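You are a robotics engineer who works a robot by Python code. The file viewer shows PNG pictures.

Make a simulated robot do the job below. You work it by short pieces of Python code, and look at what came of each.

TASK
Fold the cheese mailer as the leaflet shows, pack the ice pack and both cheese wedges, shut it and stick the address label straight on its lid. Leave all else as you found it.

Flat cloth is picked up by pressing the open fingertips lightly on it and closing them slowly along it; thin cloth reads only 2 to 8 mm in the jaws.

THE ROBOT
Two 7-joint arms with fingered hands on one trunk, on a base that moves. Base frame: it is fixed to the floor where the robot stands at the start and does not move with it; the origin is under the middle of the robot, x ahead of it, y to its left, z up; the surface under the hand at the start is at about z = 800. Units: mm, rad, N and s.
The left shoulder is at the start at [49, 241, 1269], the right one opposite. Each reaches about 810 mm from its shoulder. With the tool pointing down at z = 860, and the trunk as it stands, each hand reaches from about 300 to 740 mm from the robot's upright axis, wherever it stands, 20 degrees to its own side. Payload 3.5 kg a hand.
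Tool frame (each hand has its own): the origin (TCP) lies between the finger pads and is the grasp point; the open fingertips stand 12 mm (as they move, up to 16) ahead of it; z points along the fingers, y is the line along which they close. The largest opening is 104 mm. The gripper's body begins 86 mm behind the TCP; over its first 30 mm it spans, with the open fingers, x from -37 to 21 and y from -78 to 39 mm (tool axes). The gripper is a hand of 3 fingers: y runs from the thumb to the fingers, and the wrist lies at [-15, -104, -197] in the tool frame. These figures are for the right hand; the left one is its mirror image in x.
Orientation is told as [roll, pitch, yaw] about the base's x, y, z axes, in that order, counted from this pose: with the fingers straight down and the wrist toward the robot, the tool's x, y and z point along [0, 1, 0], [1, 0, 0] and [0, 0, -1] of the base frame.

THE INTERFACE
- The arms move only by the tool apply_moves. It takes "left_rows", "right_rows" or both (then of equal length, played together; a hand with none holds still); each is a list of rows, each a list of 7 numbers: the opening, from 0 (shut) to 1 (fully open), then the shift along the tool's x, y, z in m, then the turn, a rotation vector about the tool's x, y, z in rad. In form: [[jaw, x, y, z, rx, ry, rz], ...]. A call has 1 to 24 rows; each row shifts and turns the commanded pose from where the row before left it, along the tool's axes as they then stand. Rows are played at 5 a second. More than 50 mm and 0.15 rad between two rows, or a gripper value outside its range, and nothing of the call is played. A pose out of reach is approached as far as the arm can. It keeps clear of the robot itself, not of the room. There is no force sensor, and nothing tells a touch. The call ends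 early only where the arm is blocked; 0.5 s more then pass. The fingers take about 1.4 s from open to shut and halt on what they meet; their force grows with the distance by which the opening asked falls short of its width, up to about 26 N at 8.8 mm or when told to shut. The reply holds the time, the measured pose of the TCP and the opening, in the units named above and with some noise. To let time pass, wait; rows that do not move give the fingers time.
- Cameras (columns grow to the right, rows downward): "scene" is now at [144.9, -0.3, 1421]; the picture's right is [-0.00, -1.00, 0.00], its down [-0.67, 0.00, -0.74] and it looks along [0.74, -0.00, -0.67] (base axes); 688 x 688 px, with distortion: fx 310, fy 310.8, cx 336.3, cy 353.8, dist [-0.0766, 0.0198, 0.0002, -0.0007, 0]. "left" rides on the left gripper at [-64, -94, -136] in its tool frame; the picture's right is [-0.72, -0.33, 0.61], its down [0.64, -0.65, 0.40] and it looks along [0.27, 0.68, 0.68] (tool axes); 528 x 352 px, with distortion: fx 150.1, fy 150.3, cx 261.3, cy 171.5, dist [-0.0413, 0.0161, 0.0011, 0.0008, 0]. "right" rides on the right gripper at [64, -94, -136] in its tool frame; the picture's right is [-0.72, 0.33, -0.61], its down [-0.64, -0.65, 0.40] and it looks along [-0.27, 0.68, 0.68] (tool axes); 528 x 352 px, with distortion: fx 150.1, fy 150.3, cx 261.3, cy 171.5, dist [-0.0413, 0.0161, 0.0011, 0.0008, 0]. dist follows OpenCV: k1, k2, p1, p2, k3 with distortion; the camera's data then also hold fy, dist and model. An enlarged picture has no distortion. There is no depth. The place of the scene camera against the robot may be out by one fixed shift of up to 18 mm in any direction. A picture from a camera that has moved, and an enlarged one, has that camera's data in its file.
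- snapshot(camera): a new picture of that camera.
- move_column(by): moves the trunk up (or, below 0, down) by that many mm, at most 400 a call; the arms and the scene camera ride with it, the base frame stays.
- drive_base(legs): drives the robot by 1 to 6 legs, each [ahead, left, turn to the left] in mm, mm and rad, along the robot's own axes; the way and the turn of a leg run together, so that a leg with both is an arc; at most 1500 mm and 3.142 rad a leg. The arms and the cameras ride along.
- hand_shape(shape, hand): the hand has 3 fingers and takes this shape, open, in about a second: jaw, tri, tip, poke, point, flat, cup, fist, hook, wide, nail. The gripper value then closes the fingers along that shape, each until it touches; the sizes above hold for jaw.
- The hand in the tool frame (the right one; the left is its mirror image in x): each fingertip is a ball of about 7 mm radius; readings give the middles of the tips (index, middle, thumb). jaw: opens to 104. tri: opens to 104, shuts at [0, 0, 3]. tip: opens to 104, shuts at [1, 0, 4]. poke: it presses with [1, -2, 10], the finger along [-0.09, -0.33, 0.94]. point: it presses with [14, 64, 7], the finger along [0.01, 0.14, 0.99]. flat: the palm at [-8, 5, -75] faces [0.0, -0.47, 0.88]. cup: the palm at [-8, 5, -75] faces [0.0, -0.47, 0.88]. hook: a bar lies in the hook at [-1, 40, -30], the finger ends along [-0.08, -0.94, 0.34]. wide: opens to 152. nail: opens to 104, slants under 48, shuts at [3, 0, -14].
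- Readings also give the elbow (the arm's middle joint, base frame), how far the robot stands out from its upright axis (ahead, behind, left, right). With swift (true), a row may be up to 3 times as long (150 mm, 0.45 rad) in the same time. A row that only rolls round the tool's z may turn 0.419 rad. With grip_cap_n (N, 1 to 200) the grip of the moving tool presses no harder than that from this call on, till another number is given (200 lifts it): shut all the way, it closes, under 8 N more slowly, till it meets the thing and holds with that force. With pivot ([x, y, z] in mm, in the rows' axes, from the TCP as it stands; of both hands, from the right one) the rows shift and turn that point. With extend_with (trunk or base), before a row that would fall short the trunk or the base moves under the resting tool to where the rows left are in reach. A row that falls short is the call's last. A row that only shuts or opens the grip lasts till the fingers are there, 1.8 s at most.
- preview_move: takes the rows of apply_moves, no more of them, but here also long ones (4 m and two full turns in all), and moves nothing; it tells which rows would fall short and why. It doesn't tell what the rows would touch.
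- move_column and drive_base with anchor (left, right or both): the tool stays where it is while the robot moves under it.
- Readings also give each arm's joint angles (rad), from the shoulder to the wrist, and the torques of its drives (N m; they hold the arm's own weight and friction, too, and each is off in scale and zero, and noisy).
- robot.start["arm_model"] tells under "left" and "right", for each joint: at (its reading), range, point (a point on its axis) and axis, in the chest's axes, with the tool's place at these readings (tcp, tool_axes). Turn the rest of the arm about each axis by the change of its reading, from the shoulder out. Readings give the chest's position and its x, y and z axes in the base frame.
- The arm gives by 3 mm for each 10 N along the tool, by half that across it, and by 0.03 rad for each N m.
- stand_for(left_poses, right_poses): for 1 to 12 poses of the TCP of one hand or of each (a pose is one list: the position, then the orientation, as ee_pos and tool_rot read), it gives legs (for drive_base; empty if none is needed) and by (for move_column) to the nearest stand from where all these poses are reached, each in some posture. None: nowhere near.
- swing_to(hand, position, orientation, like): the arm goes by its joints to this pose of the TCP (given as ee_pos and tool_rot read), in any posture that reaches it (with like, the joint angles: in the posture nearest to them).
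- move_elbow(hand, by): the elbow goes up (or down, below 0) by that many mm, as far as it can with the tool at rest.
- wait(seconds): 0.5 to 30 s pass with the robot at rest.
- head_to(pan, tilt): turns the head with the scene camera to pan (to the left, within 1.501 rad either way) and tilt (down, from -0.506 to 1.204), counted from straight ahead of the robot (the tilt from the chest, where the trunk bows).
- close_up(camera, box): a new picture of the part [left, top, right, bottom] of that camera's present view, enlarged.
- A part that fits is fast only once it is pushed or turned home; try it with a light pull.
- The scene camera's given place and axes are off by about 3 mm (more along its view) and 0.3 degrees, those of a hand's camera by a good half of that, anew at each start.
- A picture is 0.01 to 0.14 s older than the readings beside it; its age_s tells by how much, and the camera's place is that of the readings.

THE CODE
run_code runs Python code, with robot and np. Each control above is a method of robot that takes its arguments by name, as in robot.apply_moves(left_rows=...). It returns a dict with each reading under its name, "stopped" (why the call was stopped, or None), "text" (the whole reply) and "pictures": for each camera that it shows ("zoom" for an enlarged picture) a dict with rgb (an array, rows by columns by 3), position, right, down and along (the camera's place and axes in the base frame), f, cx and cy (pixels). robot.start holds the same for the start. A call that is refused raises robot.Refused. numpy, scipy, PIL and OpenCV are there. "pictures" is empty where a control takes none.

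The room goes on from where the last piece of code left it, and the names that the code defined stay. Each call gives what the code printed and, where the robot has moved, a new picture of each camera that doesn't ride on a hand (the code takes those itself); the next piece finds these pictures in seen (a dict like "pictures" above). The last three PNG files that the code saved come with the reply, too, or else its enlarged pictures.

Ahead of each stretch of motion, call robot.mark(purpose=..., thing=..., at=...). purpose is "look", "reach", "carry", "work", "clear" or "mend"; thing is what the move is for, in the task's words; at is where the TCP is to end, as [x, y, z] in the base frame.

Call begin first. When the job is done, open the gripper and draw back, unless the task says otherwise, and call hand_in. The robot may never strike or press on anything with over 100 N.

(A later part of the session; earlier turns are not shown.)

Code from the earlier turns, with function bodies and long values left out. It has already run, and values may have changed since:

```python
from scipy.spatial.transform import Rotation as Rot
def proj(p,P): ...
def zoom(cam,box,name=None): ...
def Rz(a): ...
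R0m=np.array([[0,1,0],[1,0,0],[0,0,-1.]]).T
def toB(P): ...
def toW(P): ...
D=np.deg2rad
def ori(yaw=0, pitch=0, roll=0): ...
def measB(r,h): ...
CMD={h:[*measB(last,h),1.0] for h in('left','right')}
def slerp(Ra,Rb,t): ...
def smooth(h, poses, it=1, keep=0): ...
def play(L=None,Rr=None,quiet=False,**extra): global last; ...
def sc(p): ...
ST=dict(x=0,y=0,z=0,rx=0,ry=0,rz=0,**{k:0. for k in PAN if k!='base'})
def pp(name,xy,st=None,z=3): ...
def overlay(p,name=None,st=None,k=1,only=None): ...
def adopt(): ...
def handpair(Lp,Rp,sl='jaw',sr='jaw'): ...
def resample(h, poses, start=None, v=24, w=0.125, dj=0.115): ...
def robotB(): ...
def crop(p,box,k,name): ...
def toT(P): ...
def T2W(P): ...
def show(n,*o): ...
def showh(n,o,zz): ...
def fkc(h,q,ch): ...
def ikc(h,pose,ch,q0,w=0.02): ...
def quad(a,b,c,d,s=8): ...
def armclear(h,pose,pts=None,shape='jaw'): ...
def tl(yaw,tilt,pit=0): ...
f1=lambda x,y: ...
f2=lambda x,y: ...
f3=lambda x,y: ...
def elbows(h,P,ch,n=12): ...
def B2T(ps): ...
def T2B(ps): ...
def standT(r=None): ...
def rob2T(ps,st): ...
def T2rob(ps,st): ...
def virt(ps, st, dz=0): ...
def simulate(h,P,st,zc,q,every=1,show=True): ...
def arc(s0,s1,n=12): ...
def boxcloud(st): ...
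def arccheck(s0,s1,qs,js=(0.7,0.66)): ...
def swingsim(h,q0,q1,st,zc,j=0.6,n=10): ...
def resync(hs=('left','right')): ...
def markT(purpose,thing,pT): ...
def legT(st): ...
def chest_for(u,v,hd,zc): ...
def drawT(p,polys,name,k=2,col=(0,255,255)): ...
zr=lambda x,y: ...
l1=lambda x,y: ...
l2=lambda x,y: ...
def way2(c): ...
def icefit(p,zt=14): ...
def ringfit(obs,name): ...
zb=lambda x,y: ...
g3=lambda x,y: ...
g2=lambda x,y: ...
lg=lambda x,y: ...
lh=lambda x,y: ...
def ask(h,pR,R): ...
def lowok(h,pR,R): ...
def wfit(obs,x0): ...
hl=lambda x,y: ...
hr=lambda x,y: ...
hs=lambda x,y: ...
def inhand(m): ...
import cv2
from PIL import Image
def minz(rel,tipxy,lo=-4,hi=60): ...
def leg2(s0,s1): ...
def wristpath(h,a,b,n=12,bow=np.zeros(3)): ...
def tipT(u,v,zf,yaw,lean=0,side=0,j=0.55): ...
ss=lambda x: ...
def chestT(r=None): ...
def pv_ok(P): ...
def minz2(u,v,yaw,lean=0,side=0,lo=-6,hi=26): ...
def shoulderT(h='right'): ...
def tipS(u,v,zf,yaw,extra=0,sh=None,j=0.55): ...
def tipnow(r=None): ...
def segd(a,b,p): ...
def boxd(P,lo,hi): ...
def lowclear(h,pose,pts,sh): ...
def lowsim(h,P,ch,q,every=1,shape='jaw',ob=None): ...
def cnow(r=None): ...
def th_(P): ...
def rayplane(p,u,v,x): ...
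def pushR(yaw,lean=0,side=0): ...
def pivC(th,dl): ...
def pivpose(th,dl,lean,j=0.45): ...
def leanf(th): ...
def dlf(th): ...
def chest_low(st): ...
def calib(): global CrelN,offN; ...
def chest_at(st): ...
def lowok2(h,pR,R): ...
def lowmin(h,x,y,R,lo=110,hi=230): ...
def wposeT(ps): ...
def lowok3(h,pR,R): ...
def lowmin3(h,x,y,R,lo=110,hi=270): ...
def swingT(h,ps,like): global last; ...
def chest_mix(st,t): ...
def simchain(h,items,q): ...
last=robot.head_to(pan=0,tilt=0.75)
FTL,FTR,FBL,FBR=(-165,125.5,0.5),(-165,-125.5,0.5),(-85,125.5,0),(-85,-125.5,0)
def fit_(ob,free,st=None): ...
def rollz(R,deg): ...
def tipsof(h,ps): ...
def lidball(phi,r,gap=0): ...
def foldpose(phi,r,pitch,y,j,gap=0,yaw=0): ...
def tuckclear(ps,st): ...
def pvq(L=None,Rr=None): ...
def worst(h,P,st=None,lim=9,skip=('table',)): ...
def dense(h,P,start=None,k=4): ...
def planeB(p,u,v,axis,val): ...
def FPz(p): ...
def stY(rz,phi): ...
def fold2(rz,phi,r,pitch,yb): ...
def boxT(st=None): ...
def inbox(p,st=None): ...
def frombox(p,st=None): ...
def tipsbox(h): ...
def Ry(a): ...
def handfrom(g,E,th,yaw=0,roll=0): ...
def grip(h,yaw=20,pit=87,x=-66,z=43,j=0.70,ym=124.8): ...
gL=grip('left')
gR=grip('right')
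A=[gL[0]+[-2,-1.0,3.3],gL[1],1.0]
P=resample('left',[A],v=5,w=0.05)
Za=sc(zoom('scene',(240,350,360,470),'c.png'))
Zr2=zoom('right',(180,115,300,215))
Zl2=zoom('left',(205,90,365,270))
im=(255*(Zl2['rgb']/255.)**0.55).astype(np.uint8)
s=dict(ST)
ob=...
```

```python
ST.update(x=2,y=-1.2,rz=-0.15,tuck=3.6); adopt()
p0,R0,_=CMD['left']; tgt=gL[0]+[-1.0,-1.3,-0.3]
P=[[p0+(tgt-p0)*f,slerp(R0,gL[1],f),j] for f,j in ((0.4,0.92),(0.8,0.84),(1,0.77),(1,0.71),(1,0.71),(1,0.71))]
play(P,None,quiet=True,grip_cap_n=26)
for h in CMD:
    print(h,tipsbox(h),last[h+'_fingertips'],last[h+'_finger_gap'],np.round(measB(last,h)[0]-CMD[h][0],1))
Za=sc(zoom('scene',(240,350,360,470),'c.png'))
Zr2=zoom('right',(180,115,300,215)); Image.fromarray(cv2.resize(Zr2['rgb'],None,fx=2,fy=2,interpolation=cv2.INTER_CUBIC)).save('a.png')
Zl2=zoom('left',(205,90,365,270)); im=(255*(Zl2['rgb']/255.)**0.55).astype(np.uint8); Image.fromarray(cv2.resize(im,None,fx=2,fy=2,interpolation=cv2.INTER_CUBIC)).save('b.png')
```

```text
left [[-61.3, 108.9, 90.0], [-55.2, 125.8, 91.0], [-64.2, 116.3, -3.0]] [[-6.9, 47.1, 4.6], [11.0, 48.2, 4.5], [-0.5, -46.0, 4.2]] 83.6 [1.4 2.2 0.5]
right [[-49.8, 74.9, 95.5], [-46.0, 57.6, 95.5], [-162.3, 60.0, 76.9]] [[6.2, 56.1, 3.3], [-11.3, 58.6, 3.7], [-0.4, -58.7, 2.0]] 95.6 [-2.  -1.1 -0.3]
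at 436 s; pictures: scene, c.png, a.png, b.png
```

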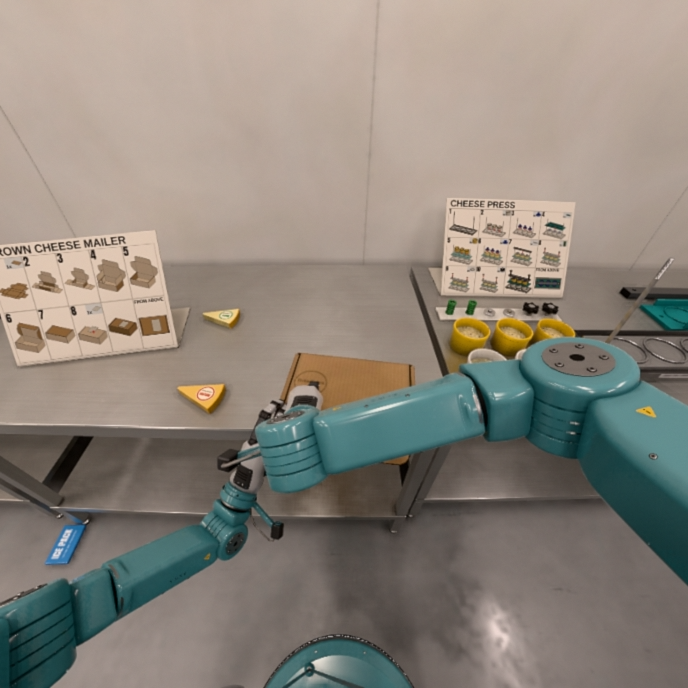

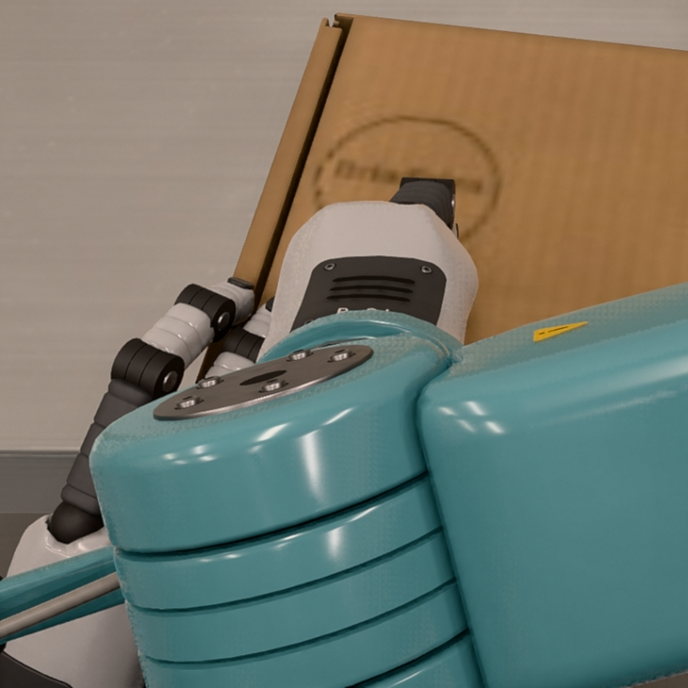

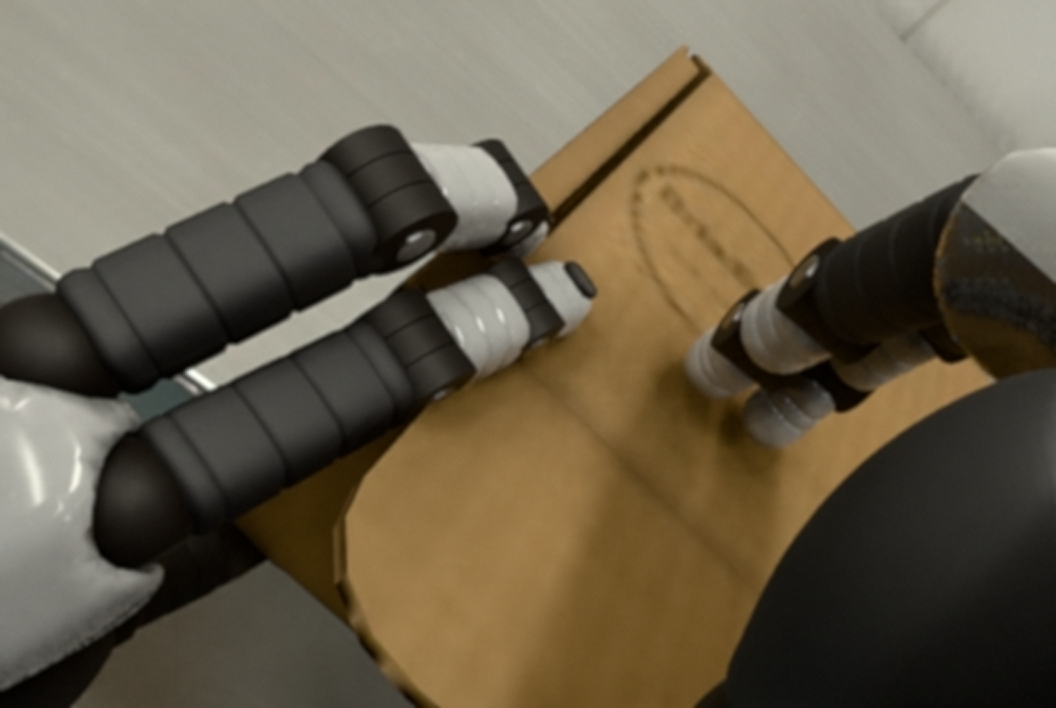

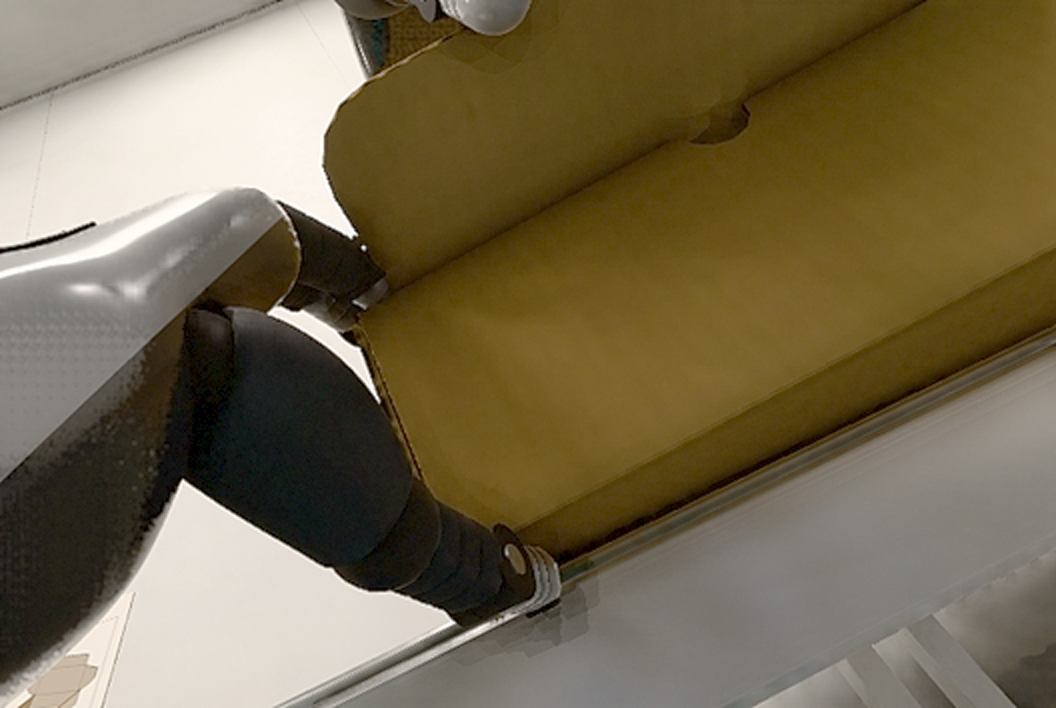

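```python
print(np.round(last['left_joint angles'],2),np.round(last['right_joint angles'],2))
c=CMD['right']
up=[c[0]+np.array([-6,0,30.]),c[1],1.0]
app=[gR[0]-gR[1][:,2]*50+np.array([0,-14,3.]),gR[1],1.0]
mid=[np.array([-150,-150,135.]),ori(18,45,0),1.0]
mid2=[np.array([-150,-185,70.]),ori(20,78,0),1.0]
P=smooth('right',[up,mid,mid2,app]) if False else None
e=Rot.from_matrix(c[1]@R0m.T).as_euler('ZXY',degrees=True); print(np.round(e,1))
```

```text
[ 0.5   0.41 -1.18  1.03 -2.28 -1.28  2.94] [ 1.46  0.03 -1.8   1.72  0.5  -1.6   1.86]
[  4.1  -0.  -10. ]
at 436 s; pictures: none, as the robot has not moved
```

```python
ST.update(tuck=-5,lid=90.3,x=3,y=-2,z=1)
K=[up,[np.array([-120,-20,135.]),ori(8,25,0),1.0],mid,mid2,app]
P=smooth('right',resample('right',K,v=34,w=0.12),it=2)
print(len(P),worst('right',dense('right',P)[3:],lim=14),pvq(None,P))
print(min(handpair(CMD['left'],x)[0] for x in P))
q=lowsim('right',[B2T(x) for x in P],chestT(),last['right_joint angles'],every=3,ob={'top':((5,-3000,-50),(700,5,0))})
```

```text
14 {'thumb-tuck': 10.1, 'ttip-tuck': 8.0} every row is in reach
43.9
0 [ 1.5   0.07 -1.79  1.83  0.49 -1.66  1.88] 0.0 el [ -156. -1321.  1135.] {}
3 [ 1.56  0.32 -2.01  2.26  0.13 -1.8   2.01] 0.0 el [ -160. -1397.  1147.] {}
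6 [ 1.58  0.56 -2.47  2.46 -0.53 -1.86  2.12] 0.0 el [ -189. -1473.  1147.] {}
9 [ 1.3   0.68 -2.55  2.16 -1.14 -1.91  2.17] 0.0 el [ -233. -1505.  1083.] {}
12 [ 1.    0.57 -2.36  1.62 -1.39 -1.99  2.35] 0.0 el [ -259. -1473.  1015.] {}
13 [ 0.92  0.47 -2.27  1.39 -1.4  -1.99  2.44] 0.0 el [ -264. -1445.   993.] {}
at 438 s; pictures: scene
```

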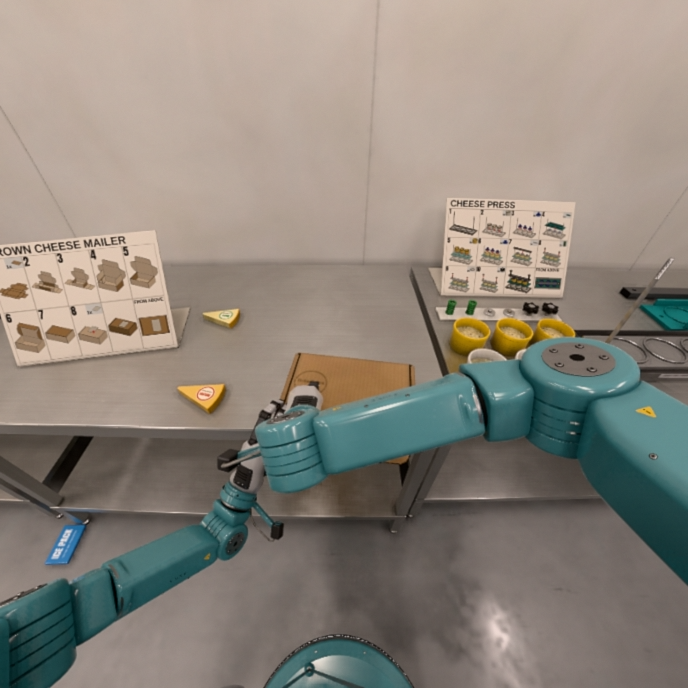

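```python
robot.mark(purpose='mend',thing='mailer: take its right front corner',at=[float(v) for v in toW(gR[0])])
play(None,P,quiet=True)
for h in CMD:
    print(h,tipsbox(h),last[h+'_finger_gap'],np.round(measB(last,h)[0]-CMD[h][0],1),np.round(last[h+'_joint angles'],2))
Zb=sc(zoom('scene',(255,335,445,525),'a.png'))
Zr2=zoom('right',(130,70,370,290)); im=(255*(Zr2['rgb']/255.)**0.6).astype(np.uint8); Image.fromarray(cv2.resize(im,None,fx=2,fy=2,interpolation=cv2.INTER_CUBIC)).save('b.png')
Zl2=zoom('left',(205,0,528,270)); im=(255*(Zl2['rgb']/255.)**0.55).astype(np.uint8); Image.fromarray(cv2.resize(im,None,fx=2,fy=2,interpolation=cv2.INTER_CUBIC)).save('c.png')
```

```text
left [[-63.6, 111.8, 87.9], [-58.5, 127.8, 89.8], [-67.6, 118.1, -2.9]] 82.9 [1.2 2.3 0.2] [ 0.5   0.4  -1.18  1.02 -2.28 -1.28  2.94]
right [[-113.5, -137.6, 105.7], [-106.4, -153.6, 107.3], [-117.7, -146.2, -9.7]] 95.8 [-0.8  0.3  1.4] [ 0.75  0.56 -1.96  1.38 -1.62 -1.8   2.43]
at 442 s; pictures: scene, a.png, b.png, c.png
```

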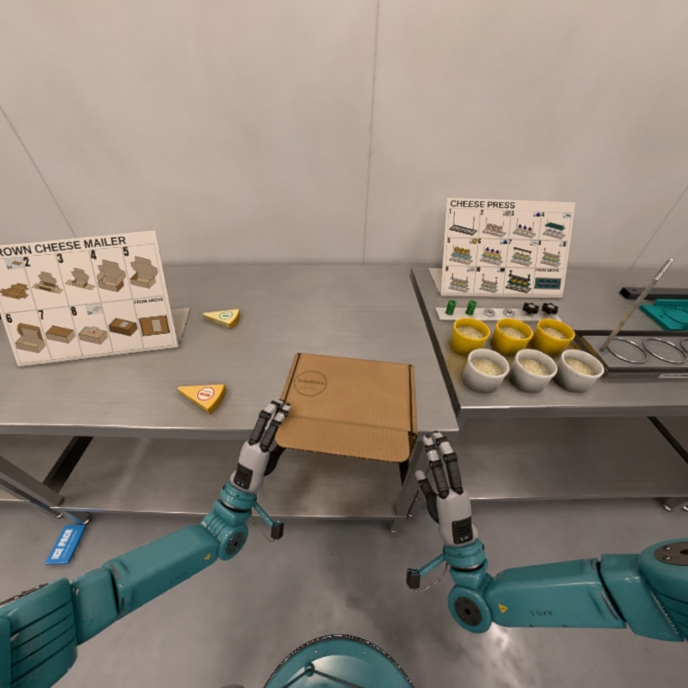

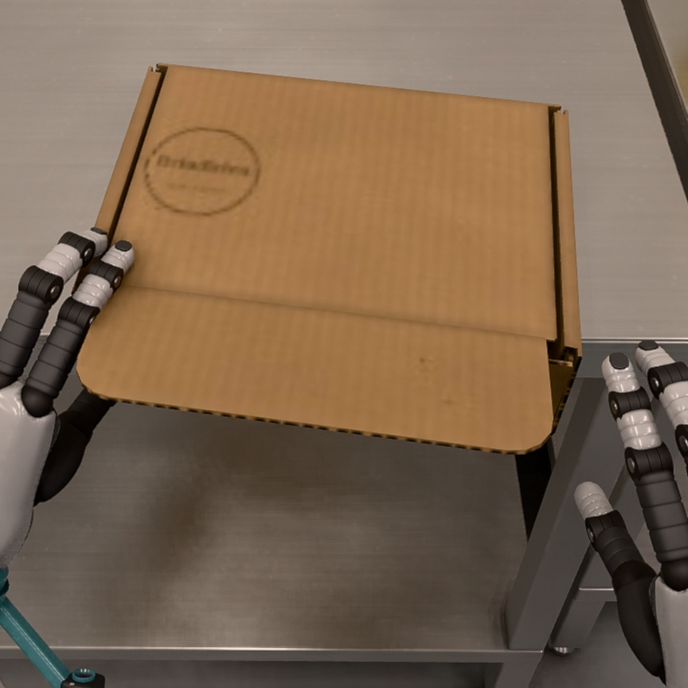

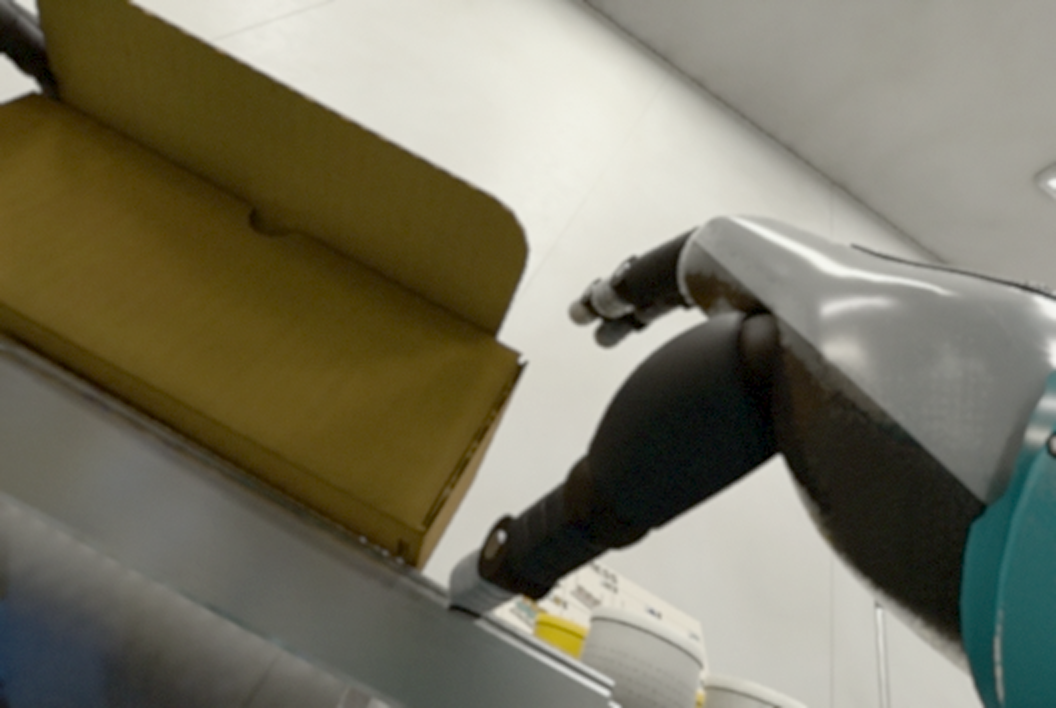

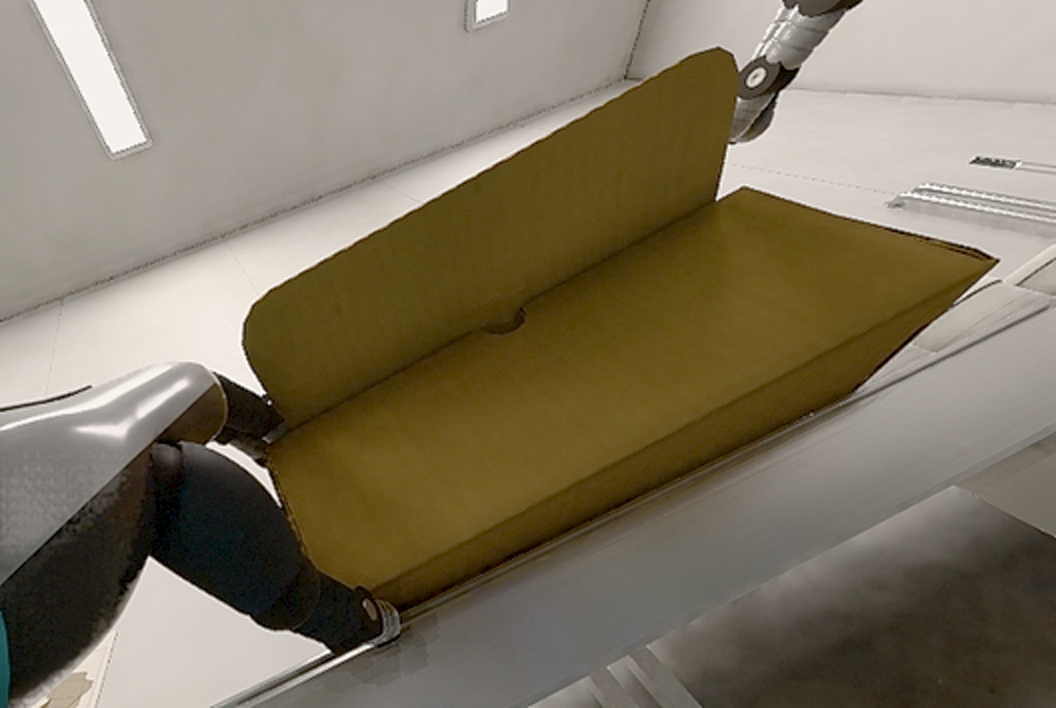

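```python
ob=[((Zb,170,66),'lid',(167,117,0)),((Zb,548,105),'lid',(167,-117,0)),((Zb,149,67),'topL',(82,210,0)),((Zb,567,111),'topR',(82,-210,0)),((Zb,556,340),'lid',(331,-117,0)),((Zb,575,361),'front',FTR),
    ((Zr2,519/2,353/2),'front',FTR),((Zr2,425/2,528/2),'front',FBR),((Zr2,35/2,95/2),'front',FTL),
    ((Zl2,745/2,187/2),'front',FTR),((Zl2,990/2,260/2),'front',FBR),((Zl2,268/2,447/2),'front',FTL),((Zb,551,425),'tuck',(392,-113,0)),((Zr2,528/2,250/2),'tuck',(392,-113,3))]
s=dict(ST); fit_(ob,['x','y','z','rz','rx','ry','lid','tuck','front'],s)
s2=dict(ST,z=0); fit_(ob,['x','y','rz','lid','tuck','front'],s2)
s3=dict(s); fit_(ob[6:9],['x','y','z'],s3)
for q in (s,s2,s3): print(np.round(pp('topR',(-58,-213.5,0),q),1),np.round(pp('base',(-66,-116,0),q),1),np.round(pp('topL',(-58,213.5,0),q),1))
```

```text
{'x': 1.8, 'y': -0.0, 'z': 3.0, 'rz': -1.1, 'rx': 0.3, 'ry': -0.1, 'lid': 92.6, 'tuck': -18.6, 'front': 86.5} res [0.79 0.98 1.1  0.78 0.41 1.7  0.82 2.88 1.73 1.58 1.5  0.72 2.75 1.7 ]
{'x': 2.7, 'y': -0.5, 'rz': -1.2, 'lid': 91.9, 'tuck': -17.7, 'front': 85.2} res [1.35 0.64 3.29 1.47 1.   3.51 2.17 3.56 4.62 0.36 0.77 2.12 2.52 2.18]
{'x': -0.3, 'y': -1.4, 'z': 3.0} res [1.68 1.6  0.49]
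[ -58.8 -125.1   86.6] [ -66.5 -114.7    2.2] [-53.8 126.4  88.1]
[ -57.8 -125.1   84.5] [ -65.6 -115.2    0. ] [-52.7 126.4  84.5]
[ -61.  -126.4   86.6] [ -68.6 -116.     2.1] [-55.9 125.   88. ]
at 442 s; pictures: none, as the robot has not moved
```

```python
ST.update(x=1.2,y=-0.5,z=2,rz=-1.1,lid=92.3,tuck=-18,front=87); adopt(); ST['z']=2
tR=[gR[0]+[0,0,1.5],gR[1],1.0]
K=[[tR[0]+[-18,-12,1.5],gR[1],1.0],[tR[0]+[-3,-2,1],gR[1],1.0],[tR[0]+[0,0,0.5],gR[1],0.97]]
P=resample('right',K,v=14)
print(len(P),[worst('right',[x],lim=2.5) for x in P],pvq(None,P))
print(np.round(CMD['left'][0],1),np.round(measB(last,'left')[0],1))
```

```text
5 [{}, {}, {}, {}, {'thumb-base': 0.4, 'thumb-front': 1.0, 'index-tuck': -0.4, 'thumb-sideR': 1.4}] every row is in reach
[-70.4 114.5  42.7] [-69.3 116.8  42.9]
at 444 s; pictures: scene
```

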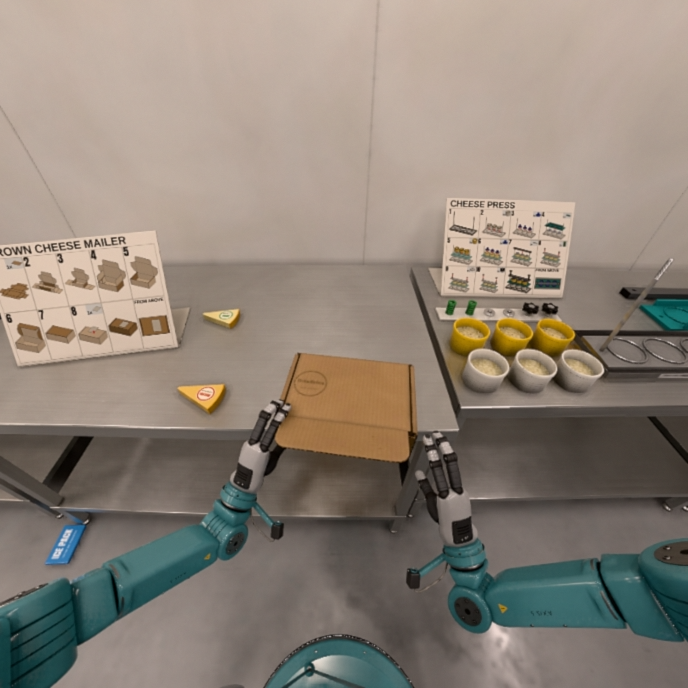

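```python
tR=[gR[0]+[-2,-0.5,0.5],gR[1],1.0]
K=[[tR[0]+[-18,-12,1.5],gR[1],1.0],[tR[0]+[-3,-2,1],gR[1],1.0],[tR[0]+[0,0,0.5],gR[1],0.97]]
P=resample('right',K,v=14)
play(None,P,quiet=True)
for h in CMD:
    print(h,tipsbox(h),last[h+'_finger_gap'],np.round(measB(last,h)[0]-CMD[h][0],1),np.round(last[h+'_joint angles'],2))
Zb=sc(zoom('scene',(370,380,460,470)))
im=overlay(Zb,None,only=('lid','topR'))
p,R=measB(last,'right'); tips=np.array(last['right_fingertips'])@R.T+p
for t in tips[:2]:
    uv=proj(Zb,toW(t)[None])[0]; cv2.circle(im,(int(uv[0]),int(uv[1])),3,(255,0,0),-1)
    uv=proj(Zb,toW(np.r_[t[:2],86.5])[None])[0]; cv2.circle(im,(int(uv[0]),int(uv[1])),3,(0,255,0),-1)
Image.fromarray(im).save('a.png')
Zr2=zoom('right',(160,70,370,290)); im=(255*(Zr2['rgb']/255.)**0.6).astype(np.uint8); Image.fromarray(cv2.resize(im,None,fx=2,fy=2,interpolation=cv2.INTER_CUBIC)).save('b.png')
```

```text
left [[-63.9, 109.2, 87.0], [-59.1, 125.2, 88.9], [-68.2, 116.7, -4.0]] 84.3 [1.1 2.3 0.3] [ 0.5   0.4  -1.18  1.02 -2.28 -1.28  2.94]
right [[-64.3, -109.5, 99.1], [-56.8, -126.6, 98.9], [-69.3, -118.4, -15.3]] 93.1 [ 0.1 -0.4  0.1] [ 0.74  0.45 -1.83  1.21 -1.61 -1.68  2.49]
at 448 s; pictures: scene, a.png, b.png
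```

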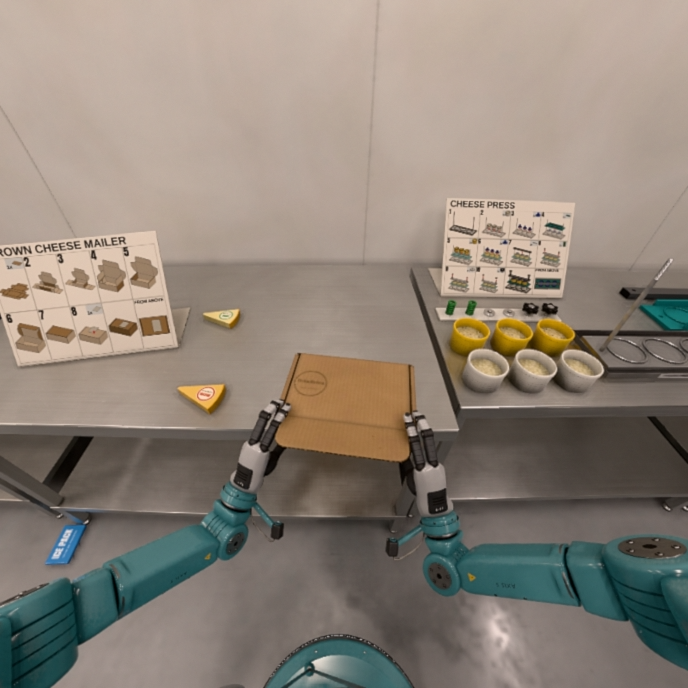

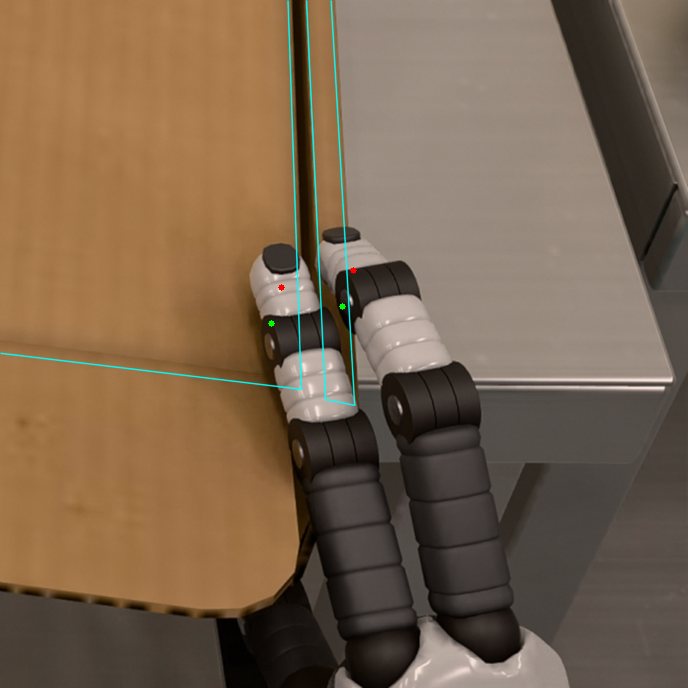

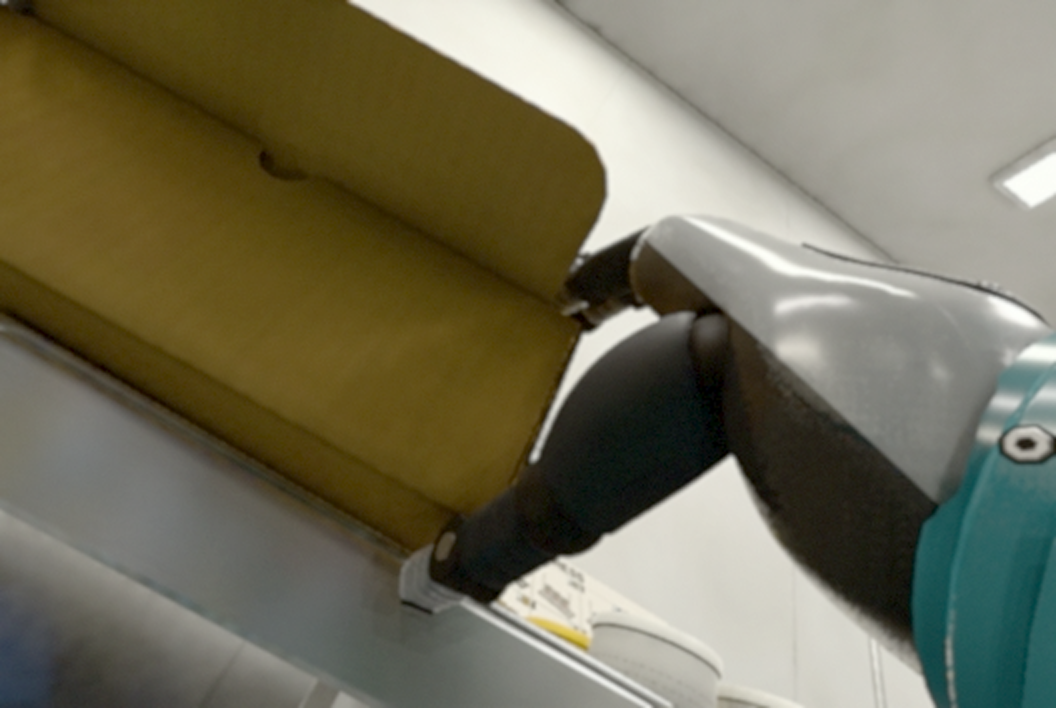

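```python
p0=CMD['right'][0]; tgt=p0+[0,0.8,-0.5]
P=[[tgt,gR[1],j] for j in (0.86,0.77,0.71,0.71,0.71)]
play(None,P,quiet=True,grip_cap_n=26)
for h in CMD:
    print(h,tipsbox(h),last[h+'_fingertips'],last[h+'_finger_gap'],np.round(measB(last,h)[0]-CMD[h][0],1),np.round(last[h+'_joint angles'],2))
Zb=sc(zoom('scene',(255,335,445,525),'a.png'))
Zr2=zoom('right',(60,20,370,290)); im=(255*(Zr2['rgb']/255.)**0.6).astype(np.uint8); Image.fromarray(cv2.resize(im,None,fx=2,fy=2,interpolation=cv2.INTER_CUBIC)).save('b.png')
```

```text
left [[-63.9, 109.7, 84.5], [-58.6, 125.5, 88.0], [-68.4, 116.7, -3.1]] [[-5.3, 44.5, 5.4], [11.3, 48.1, 5.1], [0.7, -43.3, 3.2]] 83.7 [ 0.9  2.3 -0.4] [ 0.5   0.4  -1.18  1.02 -2.27 -1.28  2.95]
right [[-64.6, -109.9, 86.2], [-59.4, -124.8, 88.8], [-66.8, -116.3, -4.8]] [[5.6, 44.7, 5.0], [-10.2, 47.3, 4.6], [0.2, -46.4, 5.5]] 87.0 [-1.6 -1.3  0.3] [ 0.73  0.44 -1.83  1.2  -1.61 -1.68  2.5 ]
at 452 s; pictures: scene, a.png, b.png
```

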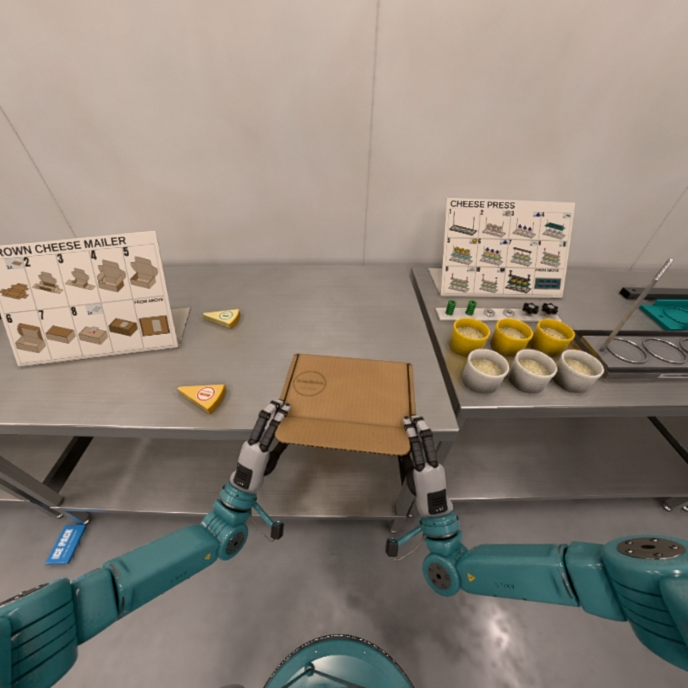

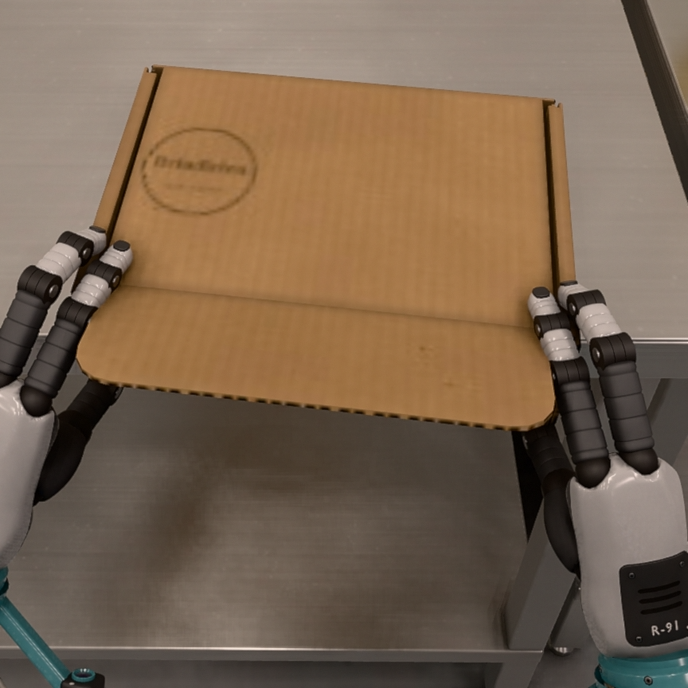

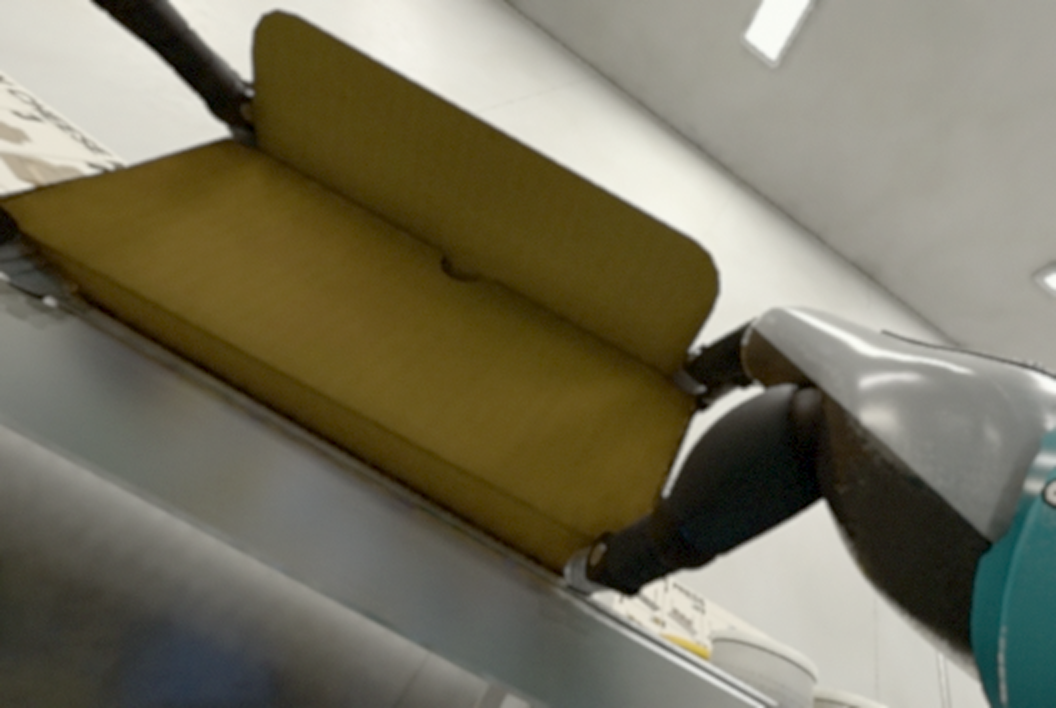

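```python
Zl2=zoom('left',(205,0,528,270)); im=(255*(Zl2['rgb']/255.)**0.55).astype(np.uint8); Image.fromarray(cv2.resize(im,None,fx=2,fy=2,interpolation=cv2.INTER_CUBIC)).save('c.png')
ob=[((Zb,165,67),'lid',(167,117,0)),((Zb,543,100),'lid',(167,-117,0)),((Zb,144,68),'topL',(82,210,0)),((Zb,562,104),'topR',(82,-210,0)),
    ((Zr2,698/2,403/2),'front',FTR),((Zr2,232/2,138/2),'front',FTL),((Zr2,718/2,280/2),'tuck',(392,-113,3)),((Zb,555,402),'tuck',(392,-113,0))]
s=dict(ST); fit_(ob,['x','y','z','rz','rx','lid','tuck'],s)
print(np.round(pp('lid',(167,0,0),s),1),np.round(pp('tuck',(407,0,0),s),1))
```

```text
{'x': 1.4, 'y': 2.8, 'z': 4.2, 'rz': 0.7, 'rx': 0.3, 'lid': 90.6, 'tuck': -22.5} res [1.87 0.77 0.34 2.04 4.7  2.08 3.58 2.38]
[87.8  3.5 89.2] [-145.7    0.4  119.6]
at 452 s; pictures: c.png
```

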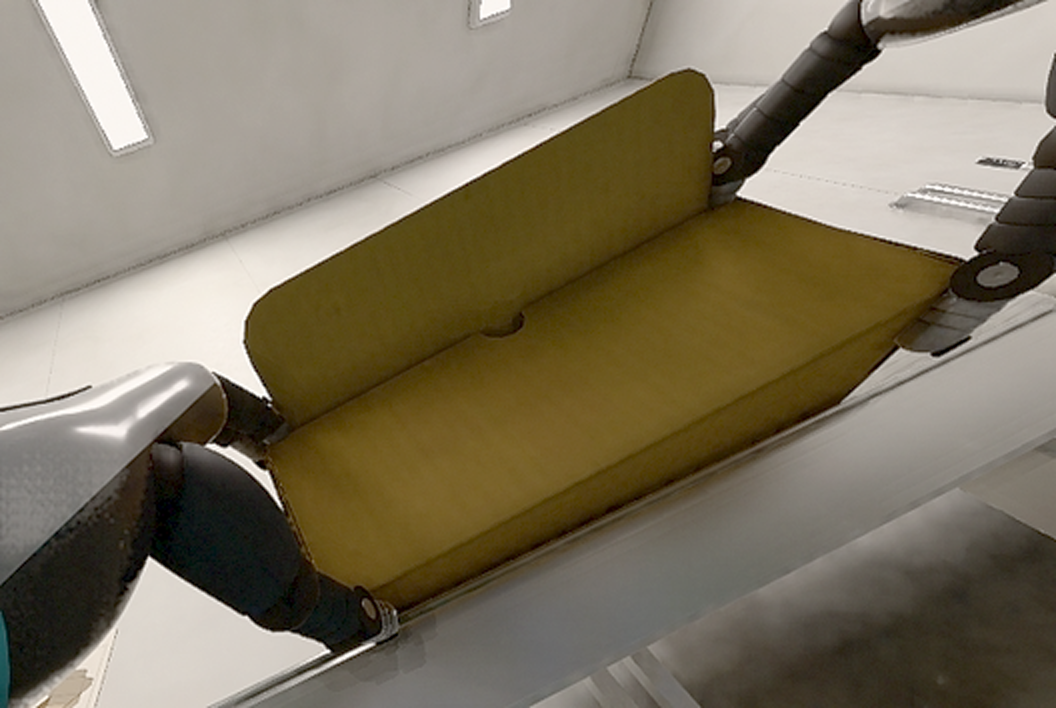

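```python
ST.update(x=1.5,y=1.5,rz=0.6,lid=92,tuck=-25); adopt()
G={h:[CMD[h][0]-np.array([0,0,2.]),CMD[h][1].copy(),0.71] for h in CMD}
CG=np.array([-68,0,42.])
def boxR(th,yaw=0,roll=0): return Rz(D(yaw))@Rot.from_euler('x',roll,degrees=True).as_matrix()@Ry(th)
def handsrob(t,Rb,st=None):
    # box origin t (robot frame, z above the floor) -> B poses of both hands
    st=st or standT()
    return [T2B(rob2T([t+Rb@G[h][0]-[0,0,800],Rb@G[h][1],G[h][2]],st)) for h in ('left','right')]
def boxnow(meas=False):
    # box pose in the robot frame from the commanded hands
    st=standT(); o=[]
    for h in ('left','right'):
        ps=[*measB(last,h),0] if meas else CMD[h]
        p,R,_=T2rob(B2T(ps),st); Rb=R@G[h][1].T; o.append((p+[0,0,800]-Rb@G[h][0],Rb))
    return o
def boxpath(keys,ref=CG,v=30,w=0.1,it=1):
    # keys: (point of ref in robot frame, theta, yaw, roll); first key = now
    K=np.array([np.r_[k[0],k[1:]] for k in keys],float)
    c=np.r_[0,np.cumsum([max(np.linalg.norm(b[:3]-a[:3])/v,np.linalg.norm(b[3:]-a[3:])*np.pi/180/w,1e-6) for a,b in zip(K,K[1:])])]
    n=int(np.ceil(c[-1]-1e-6)); S=np.array([np.interp(np.linspace(0,c[-1],n+1),c,K[:,i]) for i in range(6)]).T
    for _ in range(it): S[1:-1]=0.25*S[:-2]+0.5*S[1:-1]+0.25*S[2:]
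    out=[]
    for s_ in S[1:]:
        Rb=boxR(*s_[3:]); out.append((s_[:3]-Rb@ref,Rb))
    return out
def keynow(ref=CG):
    t,Rb=boxnow()[0]; e=Rot.from_matrix(Rb).as_euler('ZXY',degrees=True); return (t+Rb@ref,e[2],e[0],e[1])
k0=keynow(); print(np.round(np.r_[k0[0],k0[1:]],1))
keys=[k0,(k0[0]+[-3,0,18],0,k0[2],0),((492,0,880),1,-6,0),((430,0,897),12,-3,0),((378,0,900),25,0,0),((358,0,850),52,0,0),((350,0,780),90,0,0)]
BP=boxpath(keys,v=26,w=0.11)
HP=[handsrob(t,Rb) for t,Rb in BP]; L=[x[0] for x in HP]; Rr=[x[1] for x in HP]
def tableclear(t,Rb,xe):
    Q=np.array([[x,y,z] for x in np.linspace(-88,88,12) for y in (-130,130) for z in (0,85)]+[[88,y,z] for y in (-130,130) for z in np.linspace(0,85,8)])@Rb.T+t
    return boxd(Q,(xe,-2000,750),(2000,2000,800)).min()
print(len(BP),[int(tableclear(t,Rb,535)) for t,Rb in BP]); print(pvq(L,Rr))
for h,P in (('left',L),('right',Rr)): lowsim(h,[B2T(x) for x in P],chestT(),last[h+'_joint angles'],every=4,ob={'top':((5,-3000,-50),(700,5,0))})
```

```text
[508.1  -3.5 844.    0.   -7.1   0. ]
17 [21, 29, 28, 22, 12, 14, 26, 25, 23, 35, 49, 67, 89, 109, 124, 135, 142]
every row is in reach
0 [ 0.46  0.49 -1.15  1.22 -2.24 -1.19  2.84] 0.0 el [-360. -731.  943.] {'top': ('ttip', 20)}
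4 [ 0.11  0.73 -1.04  1.95 -1.88 -0.93  2.31] 0.0 el [-452. -666.  963.] {}
8 [-0.03  0.81 -1.01  2.26 -1.28 -0.87  1.85] 0.0 el [-482. -649.  978.] {}
12 [ 0.14  0.84 -1.05  2.34 -0.56 -0.97  1.55] 0.0 el [-446. -641.  985.] {}
16 [ 0.37  0.82 -1.06  2.24  0.11 -1.09  1.39] 0.0 el [-395. -646.  989.] {}
0 [ 0.76  0.51 -1.83  1.36 -1.61 -1.66  2.41] 0.0 el [ -294. -1451.   976.] {'top': ('ttip', 41)}
4 [ 0.77  0.77 -1.91  1.98 -1.51 -1.54  2.17] 0.0 el [ -319. -1521.  1009.] {}
8 [ 0.78  0.89 -1.93  2.27 -1.16 -1.4   2.08] 0.0 el [ -331. -1547.  1029.] {}
12 [ 0.88  0.93 -1.88  2.35 -0.61 -1.25  2.03] 0.0 el [ -318. -1554.  1049.] {}
16 [ 1.05  0.9  -1.85  2.24  0.03 -1.04  1.94] 0.0 el [ -288. -1548.  1071.] {}
at 452 s; pictures: scene
```

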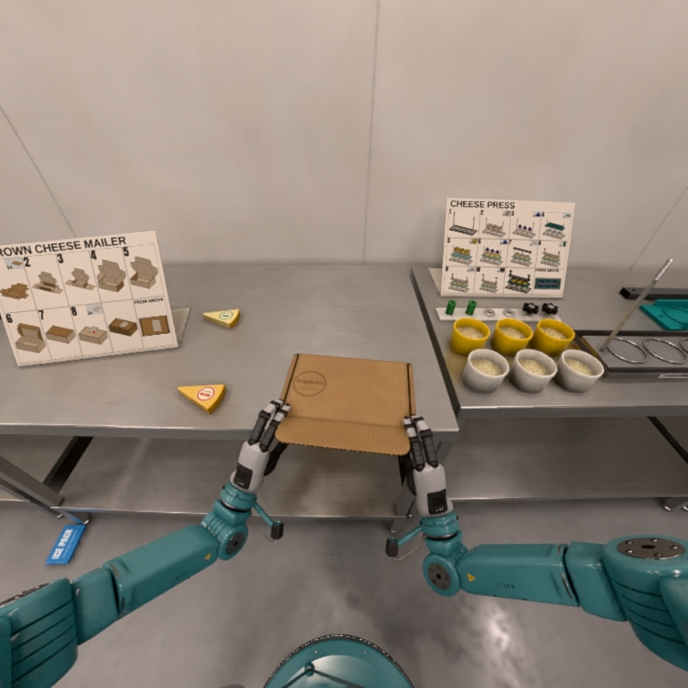

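```python
keys=[k0,(k0[0]+[-3,0,18],0,k0[2],0),((492,0,884),1,-6,0),((430,0,908),11,-3,0),((378,0,908),25,0,0),((358,0,852),52,0,0),((352,0,780),90,0,0)]
BP=boxpath(keys,v=24,w=0.10)
HP=[handsrob(t,Rb) for t,Rb in BP]; L=[x[0] for x in HP]; Rr=[x[1] for x in HP]
print(len(BP),min(int(tableclear(t,Rb,535)) for t,Rb in BP[1:]),pvq(L,Rr))
robot.mark(purpose='mend',thing='mailer, as a pusher for the fallen ice pack',at=[float(v) for v in toW(L[-1][0])])
play(L,Rr,quiet=True)
def gstat():
    for h in CMD:
        p,R=measB(last,h); e=np.rad2deg(Rot.from_matrix(R@CMD[h][1].T).as_rotvec())
        print(h,last[h+'_fingertips'],last[h+'_finger_gap'],'err',np.round(p-CMD[h][0],1),np.round(e,1),np.round(last[h+'_joint angles'],2))
gstat(); print(standT(),last['chest position'])
Pl=robot.snapshot(camera='left')['pictures']['left']; Pr=robot.snapshot(camera='right')['pictures']['right']
Image.fromarray(np.vstack([Pl['rgb'],Pr['rgb']])).save('a.png')
```

```text
19 20 every row is in reach
left [[-4.9, 43.7, 5.3], [10.2, 47.6, 4.6], [0.7, -43.3, 3.2]] 83.0 err [-1.8  0.9  0.8] [-0.5 -0.1  0.3] [ 0.29  0.8  -0.97  2.25  0.12 -1.09  1.32]
right [[5.3, 44.3, 5.6], [-12.7, 47.9, 4.2], [-1.4, -45.9, 4.1]] 85.3 err [-2.  -2.2  0.5] [ 0.3  0.1 -0.5] [ 1.02  0.92 -1.82  2.26  0.03 -1.04  1.93]
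(np.float64(-521.3558947476089), np.float64(-1092.3606918101366), np.float64(0.5156620156177414)) [222.0, -1108.4, 1204.4]
at 456 s; pictures: scene, a.png
```

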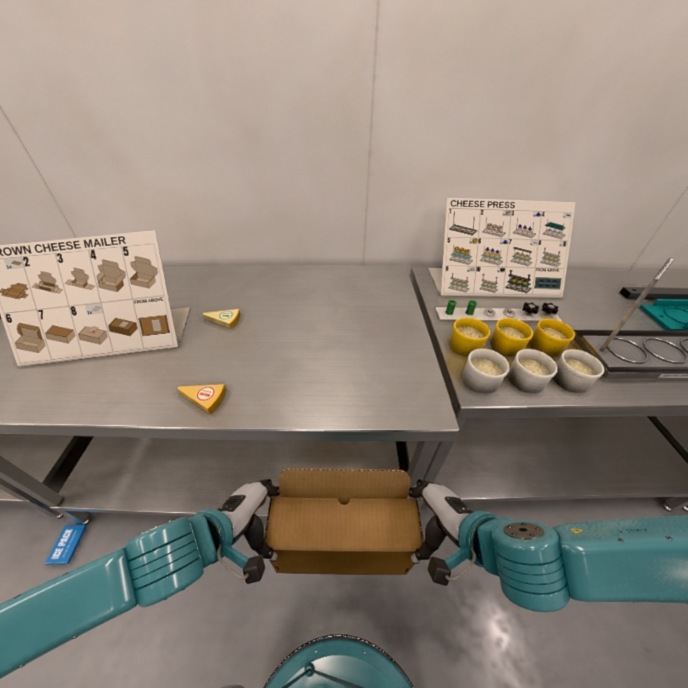

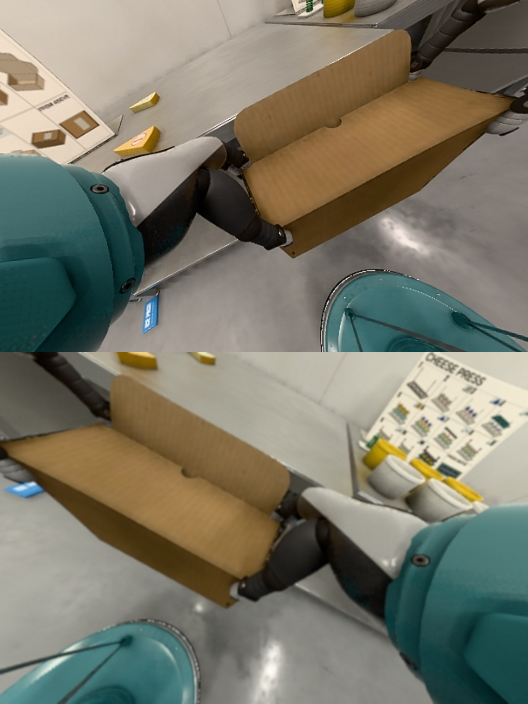

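```python
S1=(-510,-50,3.5); lg=leg2(standT(),S1); print(np.round(lg,3))
CR={h:T2rob(B2T(CMD[h]),standT()) for h in CMD}   # commanded hands in the robot frame
markT('mend','fallen ice pack: bring the mailer over it',rob2T(CR['left'],S1)[0])
last=robot.drive_base(legs=[lg]); print(last['stopped'],np.round(standT(),1))
def recmd(CR,dz=0):
    for h in CMD:
        ps=[CR[h][0]+[0,0,dz],CR[h][1],CR[h][2]]; CMD[h]=T2B(rob2T(ps,standT()))
recmd(CR); gstat(); print(last['chest position'])
```

```text
[  47.88 1041.44    0.05]
None [-523.3  -41.5    4.4]
left [[-5.5, 44.4, 4.9], [12.3, 47.3, 5.5], [0.7, -43.3, 3.2]] 82.0 err [ 0.6 -0.   1.7] [-0.6 -0.2  0.1] [ 0.29  0.8  -0.97  2.25  0.12 -1.09  1.32]
right [[5.3, 44.3, 5.6], [-12.7, 47.9, 4.2], [-1.4, -45.9, 4.1]] 85.3 err [-1.8 -3.2  0.2] [ 0.2  0.1 -0.8] [ 1.02  0.92 -1.82  2.26  0.03 -1.05  1.93]
[-155.3, -122.9, 1203.7]
at 462 s; pictures: scene
```

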